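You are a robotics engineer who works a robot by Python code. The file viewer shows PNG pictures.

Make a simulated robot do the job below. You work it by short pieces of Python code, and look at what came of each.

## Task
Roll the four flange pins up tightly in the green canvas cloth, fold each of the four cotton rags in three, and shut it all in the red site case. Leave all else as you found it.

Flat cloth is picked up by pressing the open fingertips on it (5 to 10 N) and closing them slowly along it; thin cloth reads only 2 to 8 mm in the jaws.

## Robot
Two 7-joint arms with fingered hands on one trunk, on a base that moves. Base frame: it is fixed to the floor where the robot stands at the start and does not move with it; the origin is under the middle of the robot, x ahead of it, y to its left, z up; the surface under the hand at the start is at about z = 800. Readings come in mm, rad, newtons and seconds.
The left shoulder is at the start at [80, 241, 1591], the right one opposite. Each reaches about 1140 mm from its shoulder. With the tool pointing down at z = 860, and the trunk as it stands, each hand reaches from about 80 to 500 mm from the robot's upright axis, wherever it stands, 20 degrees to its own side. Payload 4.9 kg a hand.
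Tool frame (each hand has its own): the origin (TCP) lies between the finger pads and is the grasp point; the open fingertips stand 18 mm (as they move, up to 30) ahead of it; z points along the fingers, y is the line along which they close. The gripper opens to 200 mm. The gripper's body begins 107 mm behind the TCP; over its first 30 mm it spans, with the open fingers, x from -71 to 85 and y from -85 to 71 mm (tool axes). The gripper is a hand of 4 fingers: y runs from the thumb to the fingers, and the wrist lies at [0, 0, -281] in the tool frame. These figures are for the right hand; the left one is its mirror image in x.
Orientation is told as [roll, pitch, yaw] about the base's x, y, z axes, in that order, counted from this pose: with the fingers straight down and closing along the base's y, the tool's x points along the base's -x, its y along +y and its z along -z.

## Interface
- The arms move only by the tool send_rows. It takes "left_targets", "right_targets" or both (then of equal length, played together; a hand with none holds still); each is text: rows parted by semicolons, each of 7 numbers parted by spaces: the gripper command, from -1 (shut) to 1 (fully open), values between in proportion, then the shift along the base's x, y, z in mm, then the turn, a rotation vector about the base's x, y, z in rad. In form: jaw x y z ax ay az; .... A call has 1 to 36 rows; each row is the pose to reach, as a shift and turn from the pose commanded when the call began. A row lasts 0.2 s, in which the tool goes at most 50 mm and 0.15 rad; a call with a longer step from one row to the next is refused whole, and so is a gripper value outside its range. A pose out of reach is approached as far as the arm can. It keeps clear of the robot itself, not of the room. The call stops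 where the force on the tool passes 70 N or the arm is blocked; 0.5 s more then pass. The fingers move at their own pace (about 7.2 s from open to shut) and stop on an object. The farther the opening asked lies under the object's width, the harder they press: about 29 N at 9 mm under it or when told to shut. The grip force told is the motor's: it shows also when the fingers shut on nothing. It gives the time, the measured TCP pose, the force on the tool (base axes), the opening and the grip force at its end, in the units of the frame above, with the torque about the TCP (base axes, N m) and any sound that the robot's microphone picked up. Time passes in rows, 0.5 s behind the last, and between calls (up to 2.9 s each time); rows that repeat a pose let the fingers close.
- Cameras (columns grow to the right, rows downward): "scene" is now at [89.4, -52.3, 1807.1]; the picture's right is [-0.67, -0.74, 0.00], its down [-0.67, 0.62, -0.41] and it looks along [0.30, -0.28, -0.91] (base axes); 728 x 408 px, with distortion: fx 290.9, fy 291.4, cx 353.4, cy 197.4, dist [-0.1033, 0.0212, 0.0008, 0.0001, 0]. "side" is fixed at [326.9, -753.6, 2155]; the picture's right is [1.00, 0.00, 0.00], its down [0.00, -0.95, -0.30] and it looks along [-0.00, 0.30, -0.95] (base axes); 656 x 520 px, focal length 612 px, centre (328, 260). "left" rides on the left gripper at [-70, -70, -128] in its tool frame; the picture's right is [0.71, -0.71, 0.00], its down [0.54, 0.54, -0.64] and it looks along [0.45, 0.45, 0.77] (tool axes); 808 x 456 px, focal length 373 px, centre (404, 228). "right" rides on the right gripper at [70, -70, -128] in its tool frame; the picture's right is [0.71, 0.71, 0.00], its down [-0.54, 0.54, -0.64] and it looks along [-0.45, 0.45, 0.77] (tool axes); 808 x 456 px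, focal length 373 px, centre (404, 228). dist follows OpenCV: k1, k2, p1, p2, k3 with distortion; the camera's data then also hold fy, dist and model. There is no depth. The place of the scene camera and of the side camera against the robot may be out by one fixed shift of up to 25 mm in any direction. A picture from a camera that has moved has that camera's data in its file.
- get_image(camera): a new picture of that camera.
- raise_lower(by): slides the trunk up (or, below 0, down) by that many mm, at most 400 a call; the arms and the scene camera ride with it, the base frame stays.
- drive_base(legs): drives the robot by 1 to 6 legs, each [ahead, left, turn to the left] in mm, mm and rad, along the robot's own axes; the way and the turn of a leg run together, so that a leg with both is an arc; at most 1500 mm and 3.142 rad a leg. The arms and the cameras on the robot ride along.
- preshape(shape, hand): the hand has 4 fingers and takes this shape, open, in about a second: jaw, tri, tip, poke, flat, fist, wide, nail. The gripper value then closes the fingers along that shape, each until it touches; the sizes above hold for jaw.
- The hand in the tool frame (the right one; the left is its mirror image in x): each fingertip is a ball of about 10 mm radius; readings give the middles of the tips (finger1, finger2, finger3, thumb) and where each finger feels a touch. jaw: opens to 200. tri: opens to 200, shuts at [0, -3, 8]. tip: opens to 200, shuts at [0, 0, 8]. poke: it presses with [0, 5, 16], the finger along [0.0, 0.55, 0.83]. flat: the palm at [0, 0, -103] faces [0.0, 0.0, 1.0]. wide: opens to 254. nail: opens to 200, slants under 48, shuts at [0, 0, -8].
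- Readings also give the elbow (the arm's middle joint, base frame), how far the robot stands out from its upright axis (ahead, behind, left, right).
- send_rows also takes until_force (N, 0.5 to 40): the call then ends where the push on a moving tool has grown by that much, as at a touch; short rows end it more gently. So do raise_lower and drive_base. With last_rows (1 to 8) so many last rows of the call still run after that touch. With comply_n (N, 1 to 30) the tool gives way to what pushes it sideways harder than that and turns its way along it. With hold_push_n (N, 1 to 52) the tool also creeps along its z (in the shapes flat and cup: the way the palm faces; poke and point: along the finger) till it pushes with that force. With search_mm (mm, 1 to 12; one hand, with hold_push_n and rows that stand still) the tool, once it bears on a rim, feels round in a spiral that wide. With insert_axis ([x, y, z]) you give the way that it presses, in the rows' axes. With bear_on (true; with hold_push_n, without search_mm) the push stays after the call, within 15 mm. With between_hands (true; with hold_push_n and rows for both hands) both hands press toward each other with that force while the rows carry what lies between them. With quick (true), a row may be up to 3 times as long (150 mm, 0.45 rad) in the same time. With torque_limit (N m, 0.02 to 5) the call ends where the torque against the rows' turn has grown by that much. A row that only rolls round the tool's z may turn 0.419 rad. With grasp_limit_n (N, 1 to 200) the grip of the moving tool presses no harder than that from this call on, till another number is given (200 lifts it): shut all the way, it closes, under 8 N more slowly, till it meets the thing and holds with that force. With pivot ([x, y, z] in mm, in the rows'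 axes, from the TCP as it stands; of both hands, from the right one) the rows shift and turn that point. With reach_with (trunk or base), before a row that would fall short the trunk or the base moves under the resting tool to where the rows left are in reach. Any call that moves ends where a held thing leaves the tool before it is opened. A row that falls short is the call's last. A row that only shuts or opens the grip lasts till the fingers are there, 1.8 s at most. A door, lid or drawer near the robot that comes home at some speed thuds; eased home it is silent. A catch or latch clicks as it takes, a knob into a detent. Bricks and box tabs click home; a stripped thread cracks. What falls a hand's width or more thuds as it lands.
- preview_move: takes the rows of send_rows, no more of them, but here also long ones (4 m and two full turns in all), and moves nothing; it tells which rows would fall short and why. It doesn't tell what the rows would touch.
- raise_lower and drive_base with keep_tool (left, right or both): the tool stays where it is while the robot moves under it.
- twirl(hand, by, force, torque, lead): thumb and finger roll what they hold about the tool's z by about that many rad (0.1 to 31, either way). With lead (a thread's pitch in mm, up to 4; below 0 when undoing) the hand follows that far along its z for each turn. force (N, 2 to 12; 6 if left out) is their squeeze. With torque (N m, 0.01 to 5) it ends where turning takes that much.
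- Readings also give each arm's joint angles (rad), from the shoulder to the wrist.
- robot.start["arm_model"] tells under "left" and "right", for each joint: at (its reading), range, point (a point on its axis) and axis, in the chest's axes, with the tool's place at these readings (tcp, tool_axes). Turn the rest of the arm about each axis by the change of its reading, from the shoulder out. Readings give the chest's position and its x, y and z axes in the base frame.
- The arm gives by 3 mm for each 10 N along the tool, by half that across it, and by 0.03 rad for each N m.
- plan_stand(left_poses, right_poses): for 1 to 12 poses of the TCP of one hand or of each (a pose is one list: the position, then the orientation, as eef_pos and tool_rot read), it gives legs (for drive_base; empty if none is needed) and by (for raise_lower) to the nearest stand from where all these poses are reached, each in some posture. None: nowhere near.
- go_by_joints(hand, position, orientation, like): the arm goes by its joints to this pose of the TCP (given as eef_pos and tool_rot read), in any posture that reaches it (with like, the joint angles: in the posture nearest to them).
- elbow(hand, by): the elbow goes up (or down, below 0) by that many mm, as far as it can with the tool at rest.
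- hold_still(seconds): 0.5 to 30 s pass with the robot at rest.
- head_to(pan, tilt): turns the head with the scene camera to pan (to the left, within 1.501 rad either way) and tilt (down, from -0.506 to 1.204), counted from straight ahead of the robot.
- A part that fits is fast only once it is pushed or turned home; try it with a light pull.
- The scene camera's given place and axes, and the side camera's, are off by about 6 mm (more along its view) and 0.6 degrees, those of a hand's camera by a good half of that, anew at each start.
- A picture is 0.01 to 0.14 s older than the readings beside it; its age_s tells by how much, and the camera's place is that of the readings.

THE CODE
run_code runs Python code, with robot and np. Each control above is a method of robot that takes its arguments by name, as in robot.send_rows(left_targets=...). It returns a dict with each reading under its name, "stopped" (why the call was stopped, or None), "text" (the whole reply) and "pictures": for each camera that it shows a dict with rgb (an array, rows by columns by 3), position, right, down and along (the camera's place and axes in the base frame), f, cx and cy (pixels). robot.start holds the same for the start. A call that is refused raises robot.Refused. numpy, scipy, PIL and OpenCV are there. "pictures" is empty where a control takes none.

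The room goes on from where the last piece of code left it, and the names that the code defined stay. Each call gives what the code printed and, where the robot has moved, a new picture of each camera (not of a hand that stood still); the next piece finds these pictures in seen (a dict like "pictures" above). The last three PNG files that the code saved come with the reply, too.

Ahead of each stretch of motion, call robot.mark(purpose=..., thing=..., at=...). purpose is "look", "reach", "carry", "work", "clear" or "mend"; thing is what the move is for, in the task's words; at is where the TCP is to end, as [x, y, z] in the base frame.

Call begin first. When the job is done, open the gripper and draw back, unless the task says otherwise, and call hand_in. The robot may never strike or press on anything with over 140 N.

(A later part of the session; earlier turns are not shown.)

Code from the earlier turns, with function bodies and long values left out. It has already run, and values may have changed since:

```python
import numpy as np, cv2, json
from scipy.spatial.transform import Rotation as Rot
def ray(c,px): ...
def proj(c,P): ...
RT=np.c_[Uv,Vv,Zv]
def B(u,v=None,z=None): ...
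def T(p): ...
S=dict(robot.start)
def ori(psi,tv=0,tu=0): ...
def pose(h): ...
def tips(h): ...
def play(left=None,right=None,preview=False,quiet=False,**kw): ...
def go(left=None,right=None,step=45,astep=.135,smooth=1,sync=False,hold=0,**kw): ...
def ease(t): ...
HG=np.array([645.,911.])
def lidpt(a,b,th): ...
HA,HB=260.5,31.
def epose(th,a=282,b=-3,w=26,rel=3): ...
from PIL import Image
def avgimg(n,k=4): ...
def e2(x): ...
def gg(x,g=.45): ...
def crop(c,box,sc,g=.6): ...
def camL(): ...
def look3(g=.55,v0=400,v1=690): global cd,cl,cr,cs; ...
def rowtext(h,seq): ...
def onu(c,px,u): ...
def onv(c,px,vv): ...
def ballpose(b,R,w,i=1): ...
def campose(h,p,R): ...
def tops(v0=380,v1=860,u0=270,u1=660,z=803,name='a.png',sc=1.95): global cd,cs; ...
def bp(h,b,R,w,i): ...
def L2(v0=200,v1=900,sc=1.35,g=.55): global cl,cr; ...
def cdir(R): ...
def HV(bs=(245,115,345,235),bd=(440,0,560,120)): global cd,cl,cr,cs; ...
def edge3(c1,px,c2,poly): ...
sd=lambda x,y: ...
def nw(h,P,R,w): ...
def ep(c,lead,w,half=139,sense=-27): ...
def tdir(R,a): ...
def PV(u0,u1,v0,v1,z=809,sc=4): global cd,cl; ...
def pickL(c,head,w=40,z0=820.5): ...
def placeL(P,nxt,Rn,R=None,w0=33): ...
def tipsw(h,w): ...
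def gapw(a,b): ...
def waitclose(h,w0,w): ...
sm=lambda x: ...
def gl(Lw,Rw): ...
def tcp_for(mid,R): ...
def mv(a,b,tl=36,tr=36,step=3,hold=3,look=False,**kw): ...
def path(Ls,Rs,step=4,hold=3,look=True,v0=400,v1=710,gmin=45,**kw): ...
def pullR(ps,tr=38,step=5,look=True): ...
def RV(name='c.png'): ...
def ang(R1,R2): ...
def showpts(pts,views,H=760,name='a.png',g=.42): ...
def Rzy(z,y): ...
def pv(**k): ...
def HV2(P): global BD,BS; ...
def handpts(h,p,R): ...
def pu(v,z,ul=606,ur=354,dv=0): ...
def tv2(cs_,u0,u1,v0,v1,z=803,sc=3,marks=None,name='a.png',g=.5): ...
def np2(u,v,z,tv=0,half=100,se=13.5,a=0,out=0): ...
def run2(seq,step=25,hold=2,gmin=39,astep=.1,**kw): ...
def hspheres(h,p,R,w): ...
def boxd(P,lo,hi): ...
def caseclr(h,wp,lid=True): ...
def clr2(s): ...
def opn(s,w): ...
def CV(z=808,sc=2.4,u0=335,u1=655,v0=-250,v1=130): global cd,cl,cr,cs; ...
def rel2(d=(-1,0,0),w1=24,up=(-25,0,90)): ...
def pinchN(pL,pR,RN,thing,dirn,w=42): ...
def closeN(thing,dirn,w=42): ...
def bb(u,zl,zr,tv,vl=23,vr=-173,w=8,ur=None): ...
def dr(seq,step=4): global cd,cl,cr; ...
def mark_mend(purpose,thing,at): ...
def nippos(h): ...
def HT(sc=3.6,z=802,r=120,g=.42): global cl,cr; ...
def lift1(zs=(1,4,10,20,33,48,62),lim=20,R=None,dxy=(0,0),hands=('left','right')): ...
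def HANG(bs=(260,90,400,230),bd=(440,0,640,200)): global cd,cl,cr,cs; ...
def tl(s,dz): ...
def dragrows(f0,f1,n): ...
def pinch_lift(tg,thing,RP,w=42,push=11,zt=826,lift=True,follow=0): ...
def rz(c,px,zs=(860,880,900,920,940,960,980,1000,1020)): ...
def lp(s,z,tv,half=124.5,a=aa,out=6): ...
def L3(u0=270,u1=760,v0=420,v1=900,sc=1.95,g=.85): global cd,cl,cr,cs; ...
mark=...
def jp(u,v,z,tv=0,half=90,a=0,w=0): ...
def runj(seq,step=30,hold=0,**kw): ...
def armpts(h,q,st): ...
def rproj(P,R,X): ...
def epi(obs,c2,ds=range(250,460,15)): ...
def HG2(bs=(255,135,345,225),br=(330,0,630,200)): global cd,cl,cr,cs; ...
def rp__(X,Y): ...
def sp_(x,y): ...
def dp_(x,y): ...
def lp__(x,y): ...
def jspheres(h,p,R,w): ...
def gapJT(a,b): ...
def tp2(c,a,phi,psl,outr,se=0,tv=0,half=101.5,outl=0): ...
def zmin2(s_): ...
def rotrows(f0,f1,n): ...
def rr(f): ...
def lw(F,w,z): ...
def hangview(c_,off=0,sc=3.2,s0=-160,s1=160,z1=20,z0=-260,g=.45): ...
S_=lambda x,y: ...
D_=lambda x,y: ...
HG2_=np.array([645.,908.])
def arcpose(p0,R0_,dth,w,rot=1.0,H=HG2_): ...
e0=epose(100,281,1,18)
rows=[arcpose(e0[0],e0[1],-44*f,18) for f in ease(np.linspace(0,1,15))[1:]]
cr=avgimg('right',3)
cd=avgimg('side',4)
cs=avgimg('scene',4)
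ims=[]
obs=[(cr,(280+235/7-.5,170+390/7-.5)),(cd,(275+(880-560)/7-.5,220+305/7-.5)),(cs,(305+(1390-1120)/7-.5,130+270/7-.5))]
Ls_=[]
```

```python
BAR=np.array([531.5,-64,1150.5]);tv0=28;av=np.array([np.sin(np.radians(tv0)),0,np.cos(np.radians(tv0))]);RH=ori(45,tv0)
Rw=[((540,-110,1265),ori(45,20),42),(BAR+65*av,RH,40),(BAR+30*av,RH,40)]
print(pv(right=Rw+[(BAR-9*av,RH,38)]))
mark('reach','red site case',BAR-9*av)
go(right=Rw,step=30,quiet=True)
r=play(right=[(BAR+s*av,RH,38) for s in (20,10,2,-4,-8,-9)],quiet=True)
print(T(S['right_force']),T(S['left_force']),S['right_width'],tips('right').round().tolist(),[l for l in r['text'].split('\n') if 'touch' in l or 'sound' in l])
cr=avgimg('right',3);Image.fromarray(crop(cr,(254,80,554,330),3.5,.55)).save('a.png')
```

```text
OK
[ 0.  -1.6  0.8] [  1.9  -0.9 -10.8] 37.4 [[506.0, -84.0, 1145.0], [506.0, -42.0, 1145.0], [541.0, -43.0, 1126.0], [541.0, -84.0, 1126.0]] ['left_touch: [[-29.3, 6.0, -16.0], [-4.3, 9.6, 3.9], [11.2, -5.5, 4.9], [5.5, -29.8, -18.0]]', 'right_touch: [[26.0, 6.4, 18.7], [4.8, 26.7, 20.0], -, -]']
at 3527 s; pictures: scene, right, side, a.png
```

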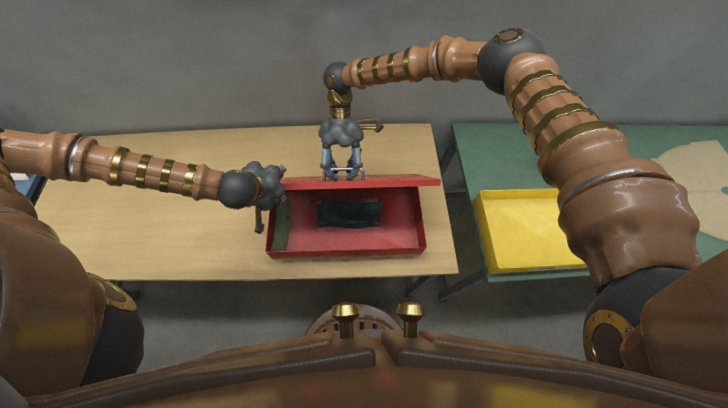

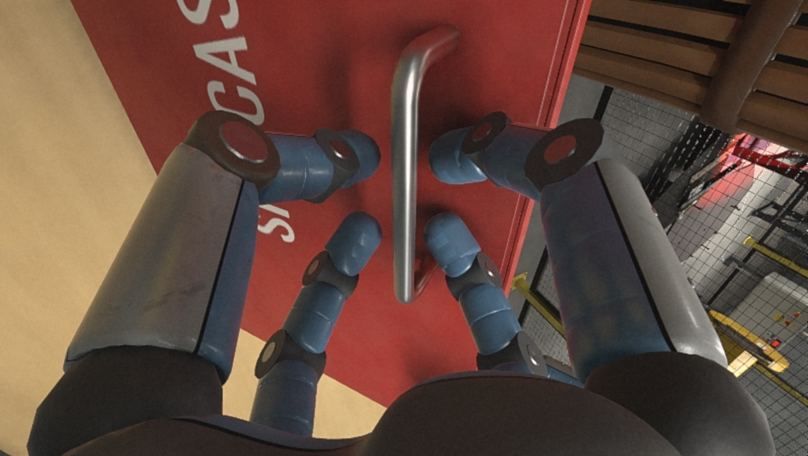

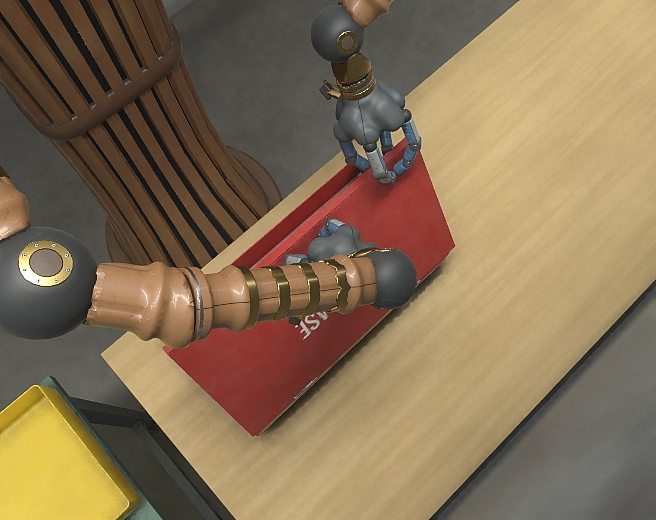

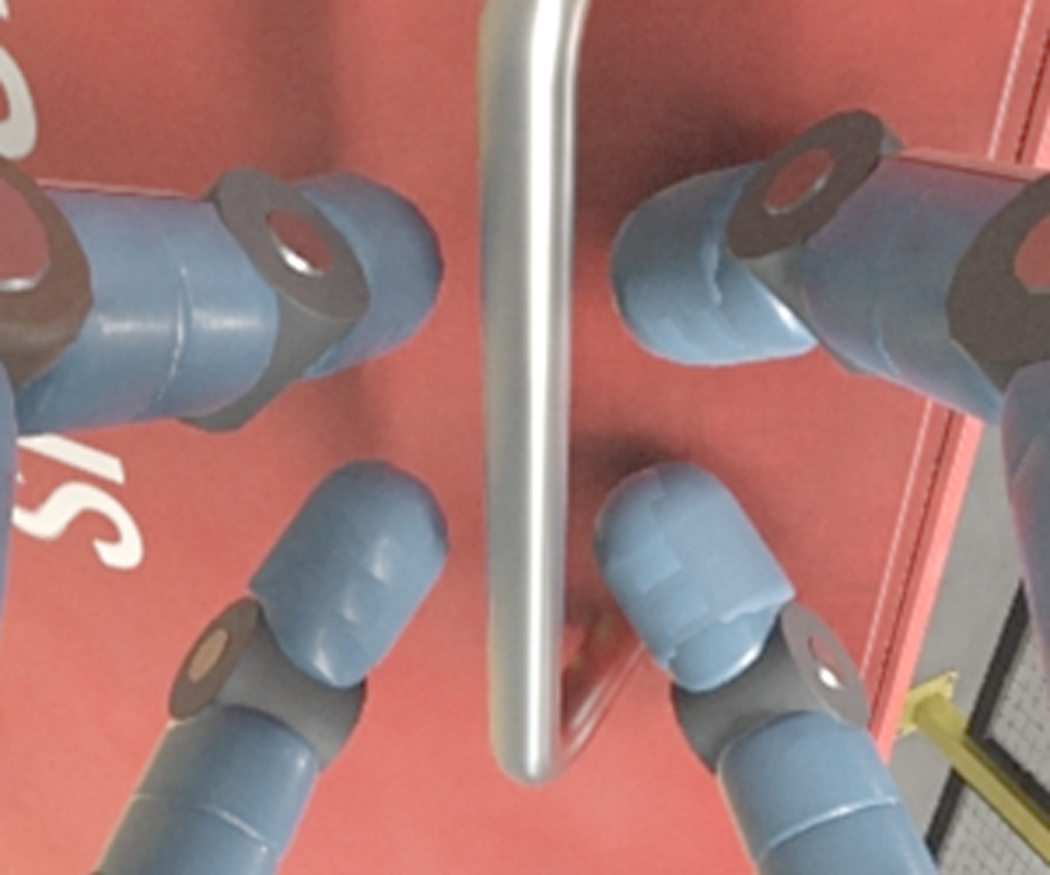

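```python
pr_=T(pose('right')[0])
r=play(right=[(BAR-9*av,RH,0)]*4,grasp_limit_n=25,quiet=True)
tr=lambda r:[l for l in r['text'].split('\n') if 'touch' in l or 'sound' in l or 'heard' in l]
print(T(S['right_force']),T(S['left_force']),S['right_width'],S['right_fingertips'],tr(r))
cr=avgimg('right',3);Image.fromarray(crop(cr,(254,80,554,330),3.5,.55)).save('a.png')
```

```text
[ 0.2 -1.  -1.1] [  2.4  -0.9 -10.4] 3.4 [[15.2, -0.3, 8.6], [-0.7, 13.5, 8.7], [-16.1, 0.2, 8.8], [-0.3, -10.5, 8.3]] ['left_touch: [[-29.8, 4.6, -15.5], [-5.5, 9.9, 3.8], [11.1, -5.1, 4.9], [5.2, -30.4, -17.0]]', 'right_touch: [-, -, -, [3.7, -8.6, 1.0]]']
at 3528 s; pictures: scene, right, side, a.png
```

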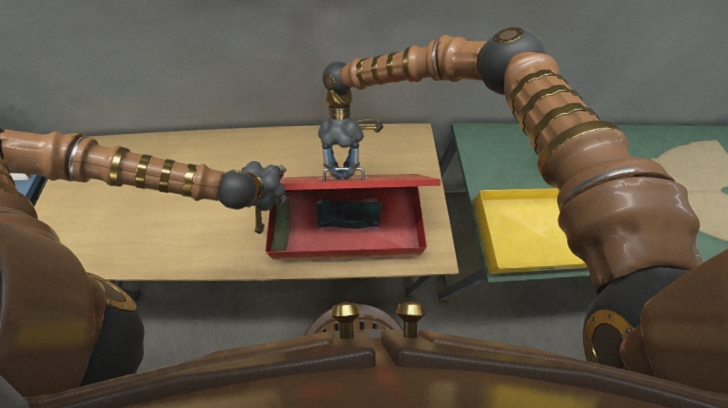

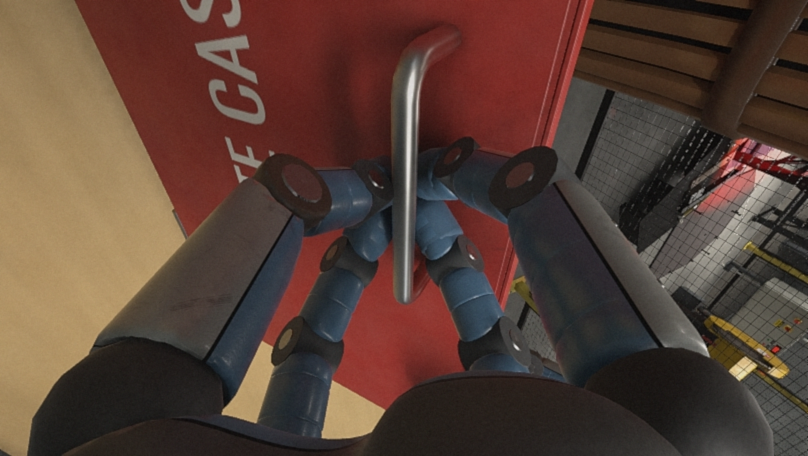

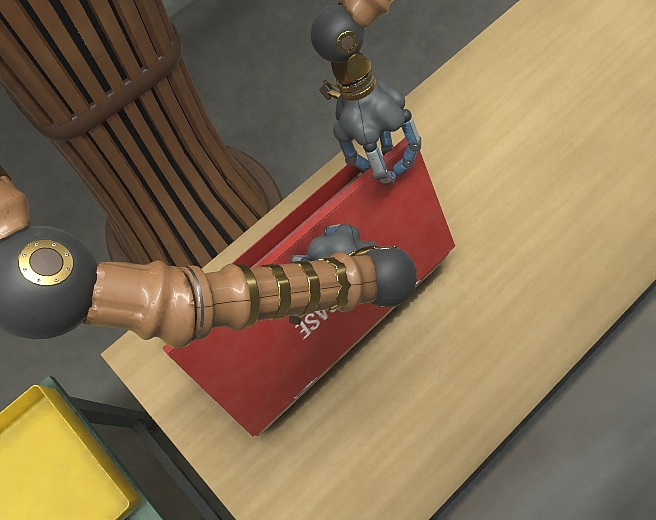

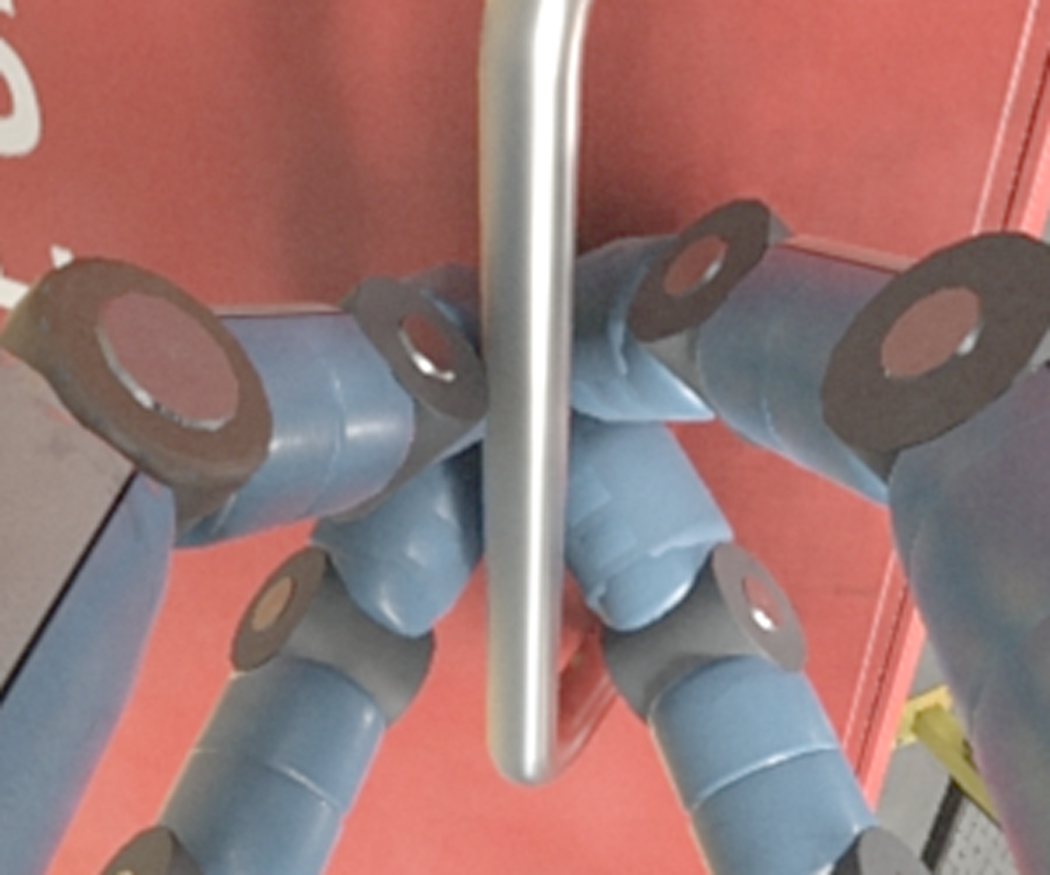

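```python
pl,Rl=pose('left');pl=T(pl);t=np.radians(56);ea=np.array([-np.cos(t),0,np.sin(t)]);eb=np.array([np.sin(t),0,np.cos(t)])
rows=[(pl+eb*(-9*f),Rl,30+42*f) for f in np.linspace(0,1,9)[1:]]+[(pl-9*eb,Rl,72)]
mark('clear','red site case',[440,380,1200])
r=play(left=rows,quiet=True)
print(T(S['right_force']),T(S['left_force']),S['left_width'],tr(r))
if T(S['right_force'])[2]<-2.5:
    Lw=[(pl-9*eb+30*ea,Rl,72),(pl-9*eb+62*ea+[0,15,0],Rl,72),(pl-9*eb+72*ea+[0,130,0],ori(-135,-25),72),((450,390,1190),ori(-135,-12),72)]
    print(pv(left=Lw));r=go(left=Lw,step=25,quiet=True);print(T(S['right_force']),T(S['left_force']),tr(r))
```

```text
[-4.  -2.2 -0.8] [-0.1  0.1 -1.4] 72.2 []
at 3530 s; pictures: scene, right, left, side
```

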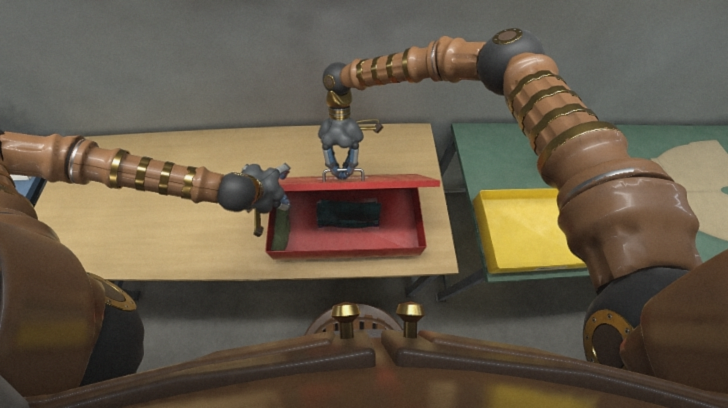

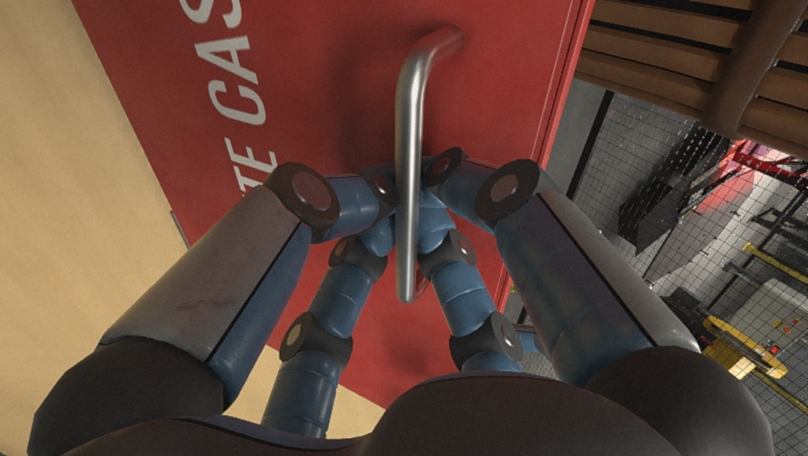

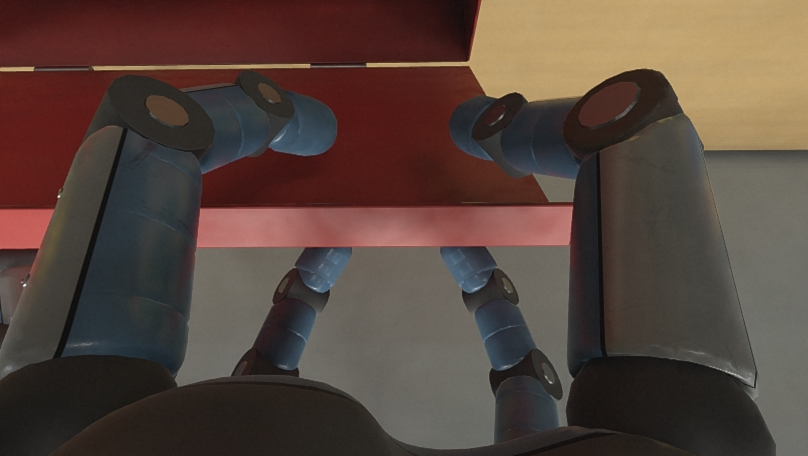

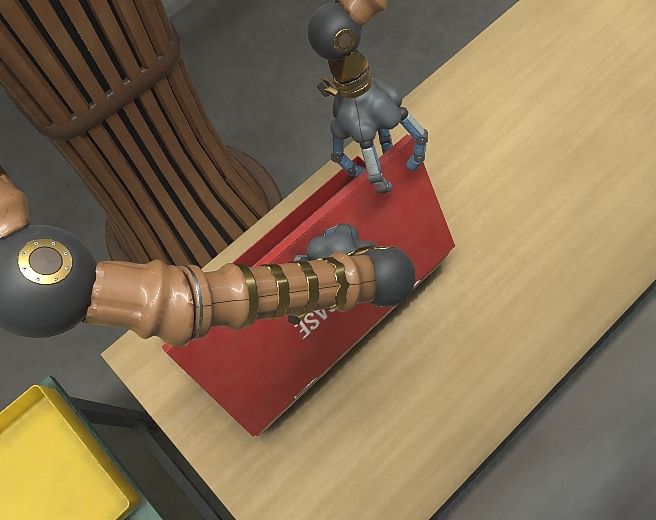

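```python
Lw=[(pl-11*eb+25*ea,Rl,72),(pl-11*eb+62*ea+[0,12,0],Rl,72),(pl-11*eb+72*ea+[0,130,0],ori(-135,-25),72),((450,400,1190),ori(-135,-12),72)]
print(pv(left=Lw));r=go(left=Lw,step=25,quiet=True);print(T(S['right_force']),T(S['left_force']),tr(r))
def hp2(th):
    u,z=lidpt(HA,HB,th);f=th/56.6
    p56=BAR-9*av;u5,z5=lidpt(HA,HB,56.6)
    return (np.array([u+(p56[0]-u5)*f,-64,z+(p56[2]-z5)*f+1.5*(1-f)]),ori(45,tv0*f),0)
rows=[hp2(t) for t in 56.6-(56.6-6)*ease(np.linspace(0,1,17))[1:]]
print(rows[0][0],rows[-1][0],hp2(0)[0],pv(right=rows[1::3]+[hp2(0)]))
mark('work','red site case',hp2(0)[0])
r=play(right=rows[:8],quiet=True) if False else play(right=rows,quiet=True)
print(T(S['right_force']),S['right_width'],tr(r))
```

```text
OK
[-3.3 -0.6 -1.8] [-1.1 -0.  -2.2] []
[ 525.   -64.  1141.4] [389.1 -64.  970.1] [384.5 -64.  943.5] OK
[ 4.2 -1.4 -1.7] 0.0 []
at 3538 s; pictures: scene, right, left, side
```

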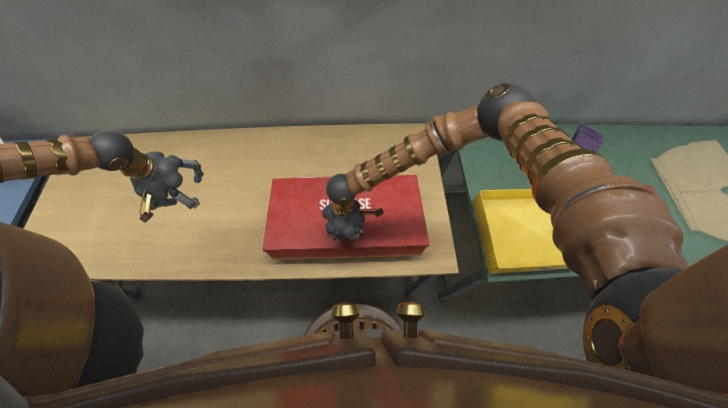

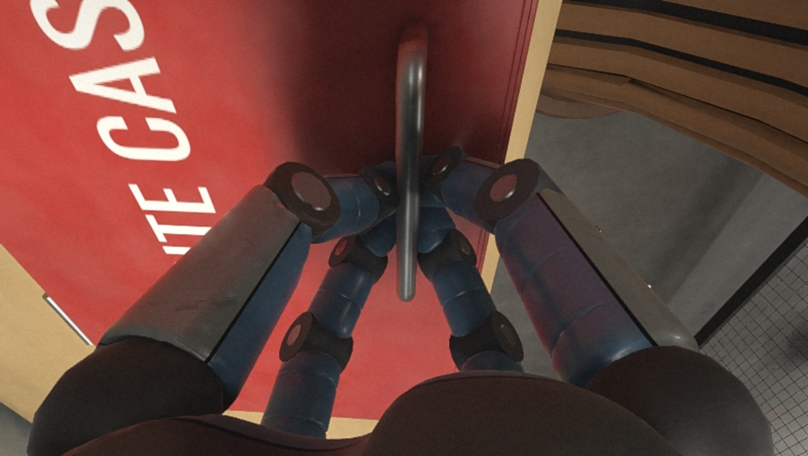

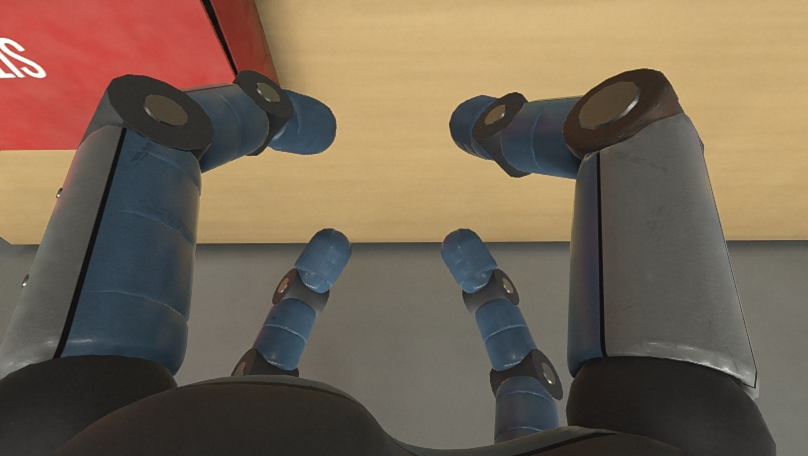

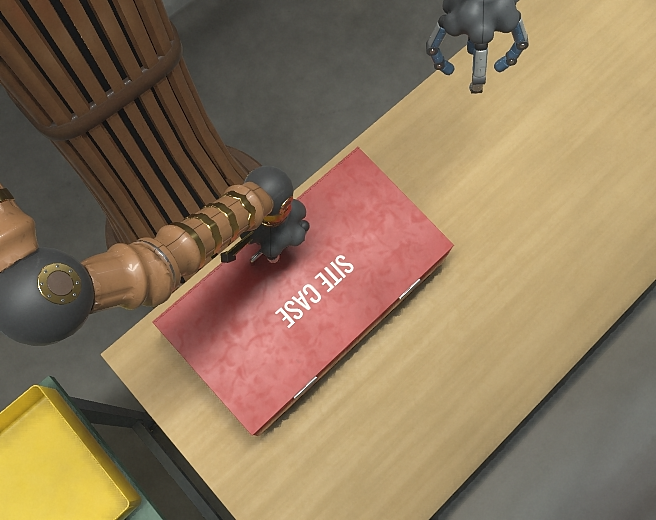

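```python
rows=[hp2(t) for t in (5,4,3.1,2.3,1.6,1.0,.5,.1)]+[(np.array([384.5,-64,z]),ori(45),0) for z in (942.5,941.5,941,941,941)]
r=play(right=rows,quiet=True)
print(T(S['right_mean force']),T(S['right_eef_pos']),tr(r));print(r['text'][-700:])
cl=camL();cs=avgimg('scene',5);cd=avgimg('side',5)
Image.fromarray(np.hstack([crop(cl,(100,0,340,170),4,.45),crop(cs,(250,160,445,275),4.92,.5)[:565].repeat(1,0) if 0 else cv2.resize(crop(cs,(250,150,445,288),4,.5),(960,680))])).save('a.png')
```

```text
[ 5.2 -1.3 -0. ] [386.2 -64.3 942. ] []
-4.8, 0.1]
right_mean force: [2.66, -4.69, -0.04]
right_wrist_torque: [-0.16, -0.13, 0.31]
right_width: 0.0
right_grasp_force: 25.3
right_shape: jaw
right_fingertips: [[10.4, -1.1, 7.9], [1.5, 9.6, 7.7], [-10.5, 1.2, 7.9], [0.1, -6.6, 8.9]]
right_joint angles: [0.178, 1.166, -2.304, 1.639, 1.0, -0.942, -0.569]
right_elbow: [1.0, -567.0, 1485.0]
right joints allow a turn about the tool's z of: [5.76, -2.618]
trunk travel left (down, up): [-705.0, 135.0]
robot x, y, heading: [-112.6, -25.1, -0.841]
stands out: [570.0, 300.0, 770.0, 360.0]
chest position: [-101.6, -26.0, 1686.7]
chest axes: [[0.6669, -0.7451, -0.0046], [0.7451, 0.667, -0.0022], [0.0047, -0.0019, 1.0]]
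head pan, tilt: [0.0, 1.1]
at 3541 s; pictures: scene, right, side, a.png
```

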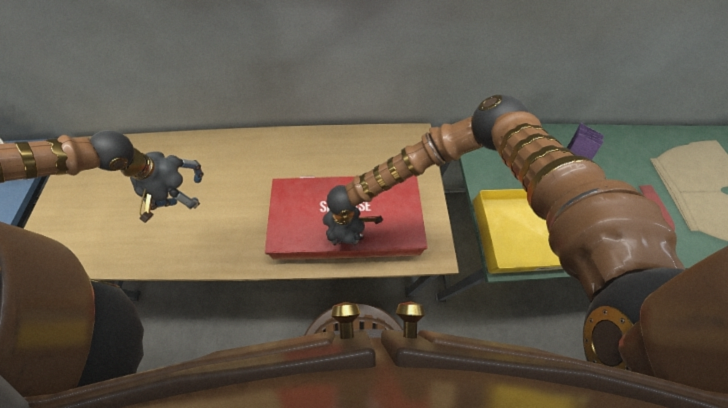

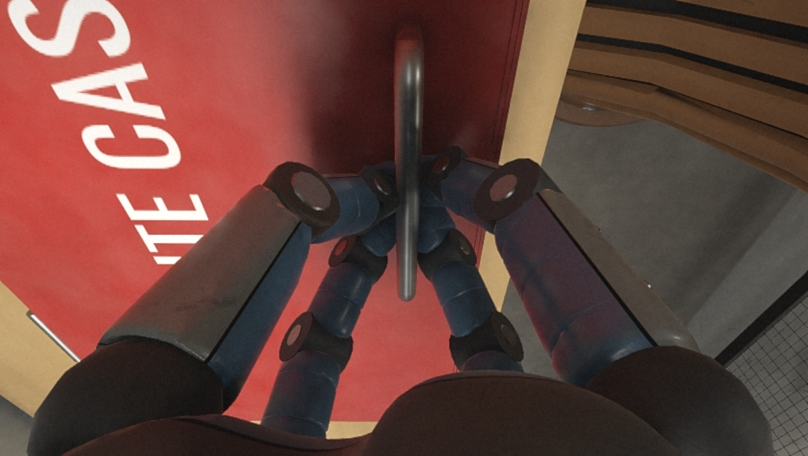

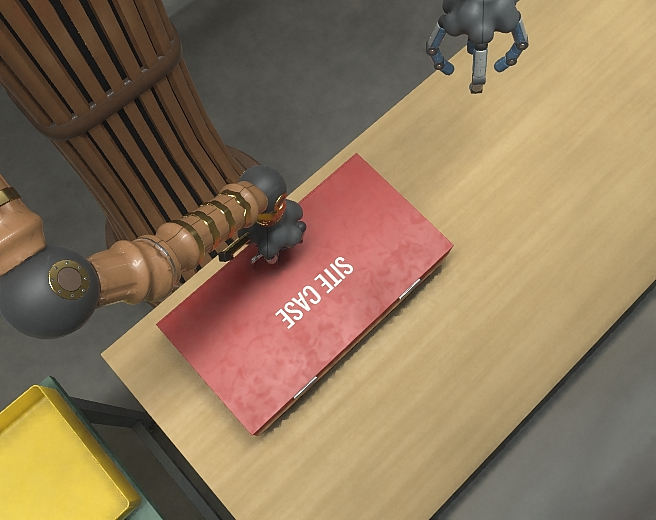

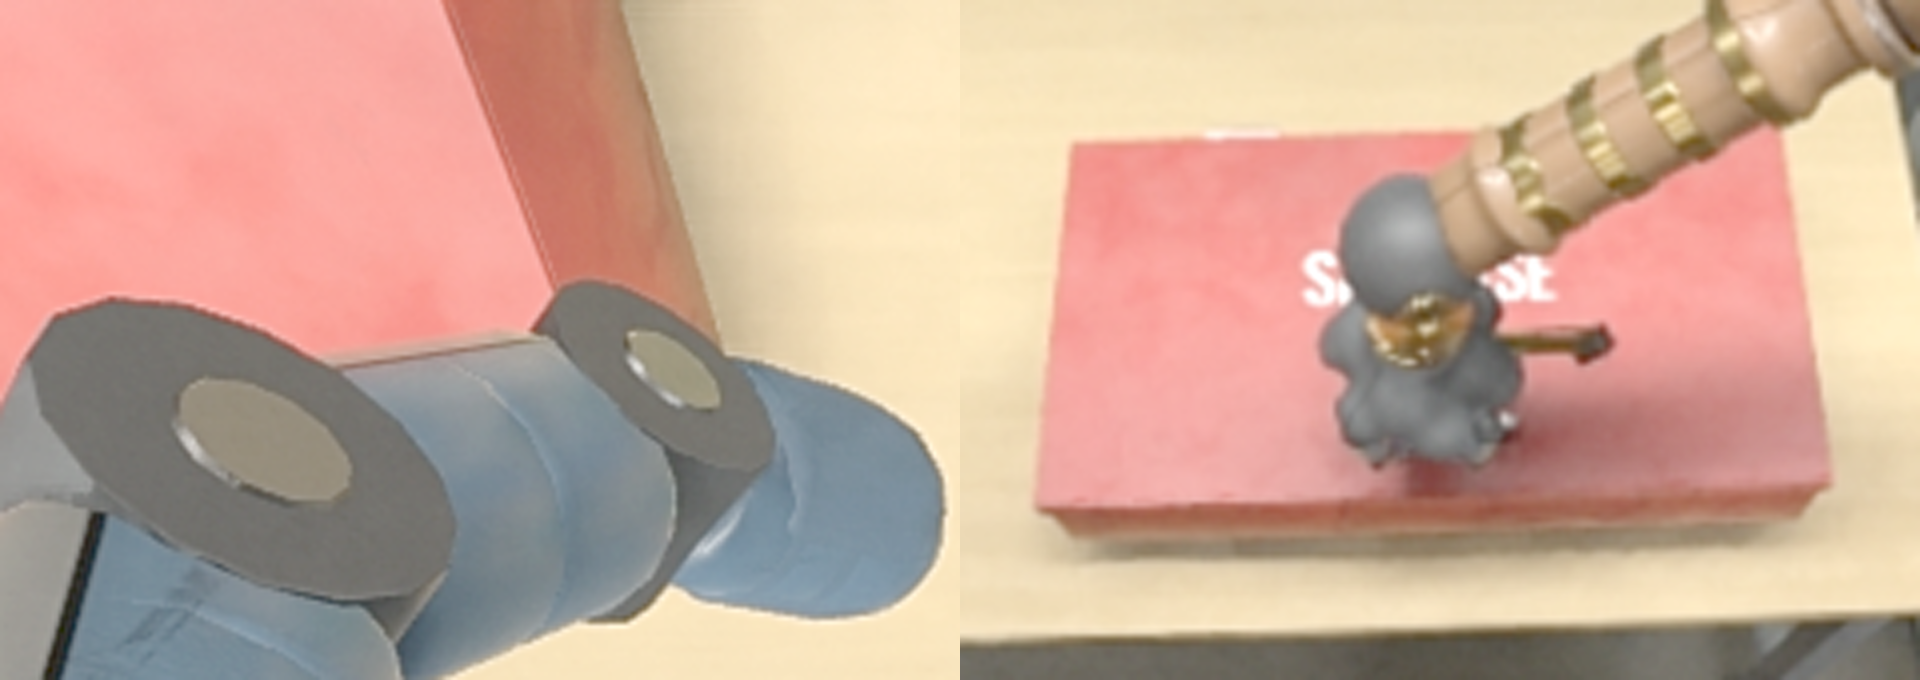

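```python
mark('clear','red site case',[380,-200,1150])
p=np.array([386.5,-64,941.])
r=play(right=[(p,ori(45),w) for w in (6,12,18,24,30,36,42,46,46)],quiet=True)
print(T(S['right_force']),S['right_width'],tr(r))
r=go(right=[(p+[0,0,30],ori(45),52),(p+[0,-10,80],ori(45),62),((380,-200,1150),ori(35),90)],step=30,quiet=True)
print(tr(r))
cd=avgimg('side',8);cs=avgimg('scene',6);c0=robot.start['pictures']['side']
Image.fromarray(np.hstack([crop(c0,(130,120,480,460),2.7,.6),crop(cd,(130,120,480,460),2.7,.6)])).save('a.png')
Image.fromarray(np.hstack([c0['rgb'],cd['rgb'],np.clip(np.abs(c0['rgb'].astype(int)-cd['rgb'].astype(int))*3,0,255).astype(np.uint8)])[:, :1950]).save('b.png')
```

```text
[0.4 1.6 0.8] 47.9 []
[]
at 3547 s; pictures: scene, right, side, a.png, b.png
```

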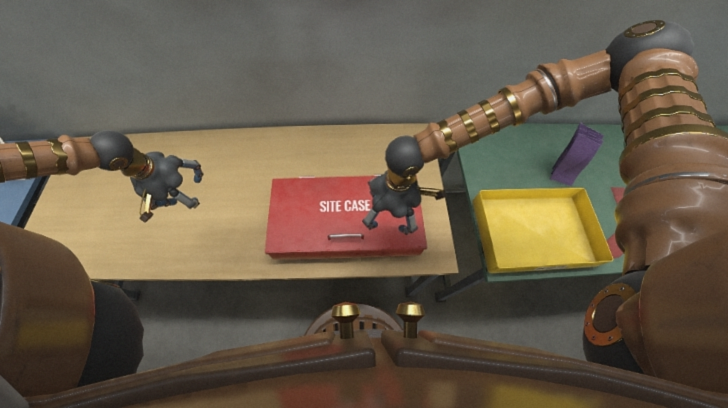

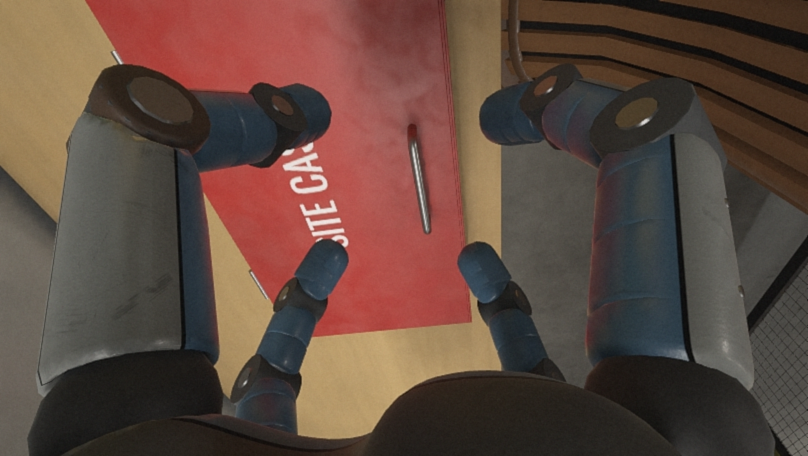

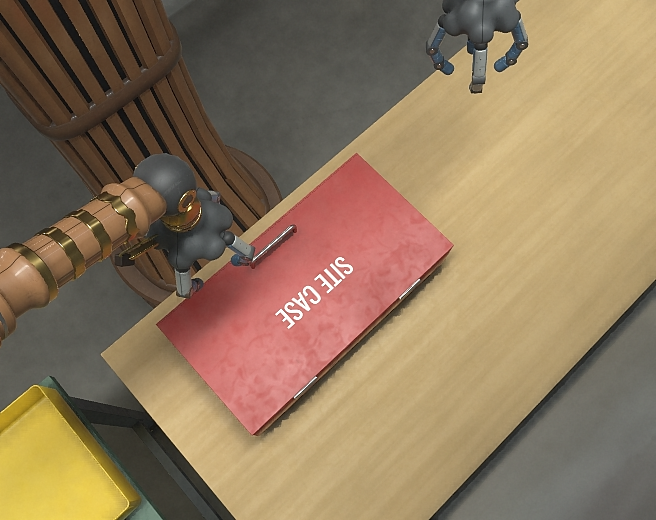

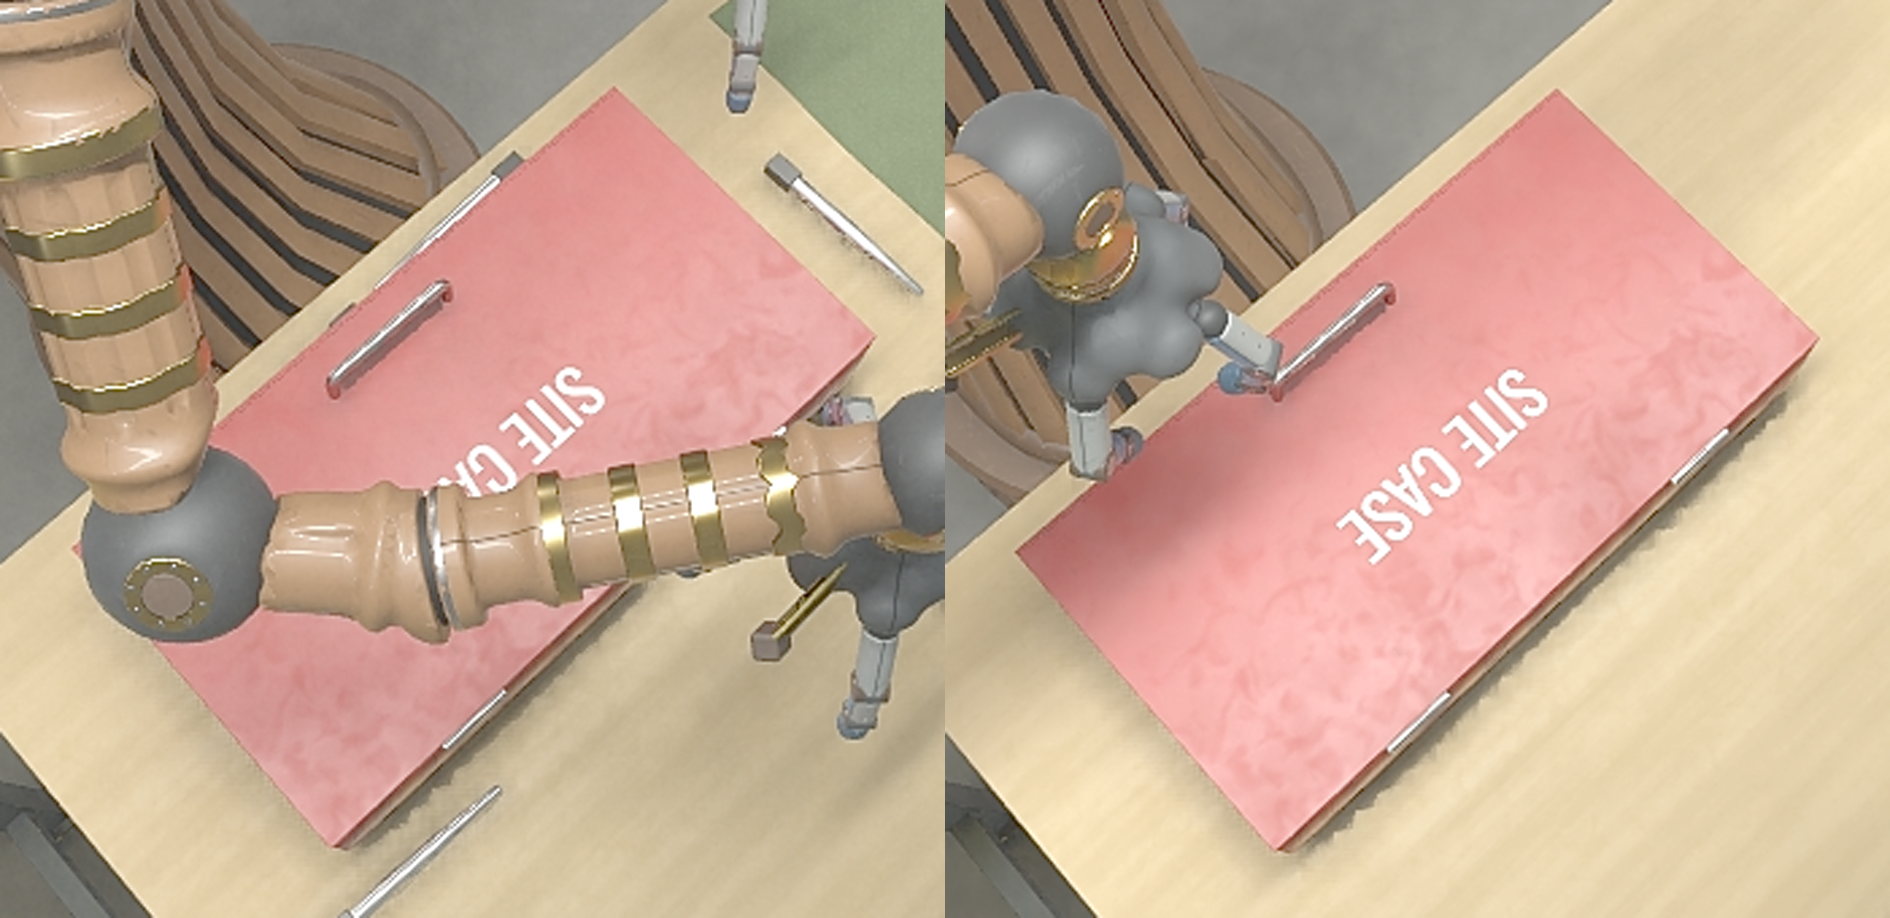

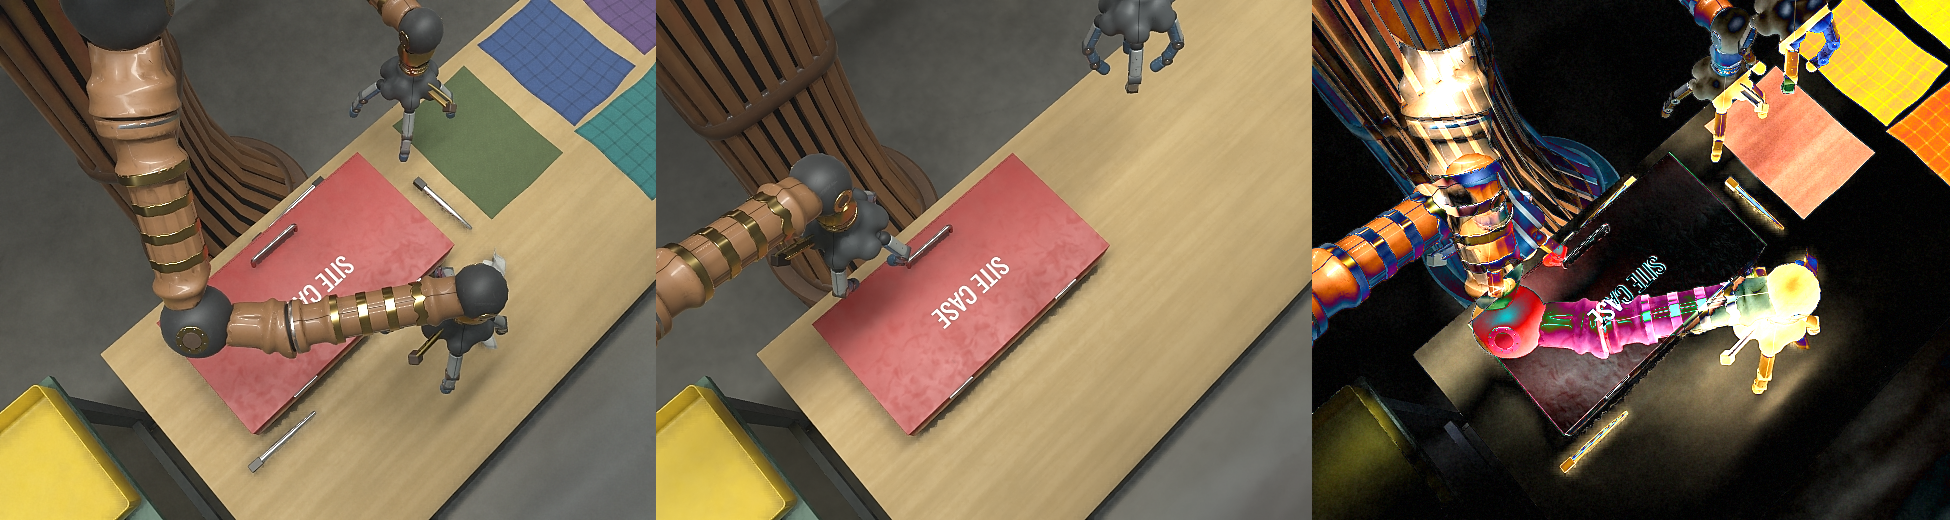

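Request:
hand_in()

```text
Handed in.
```

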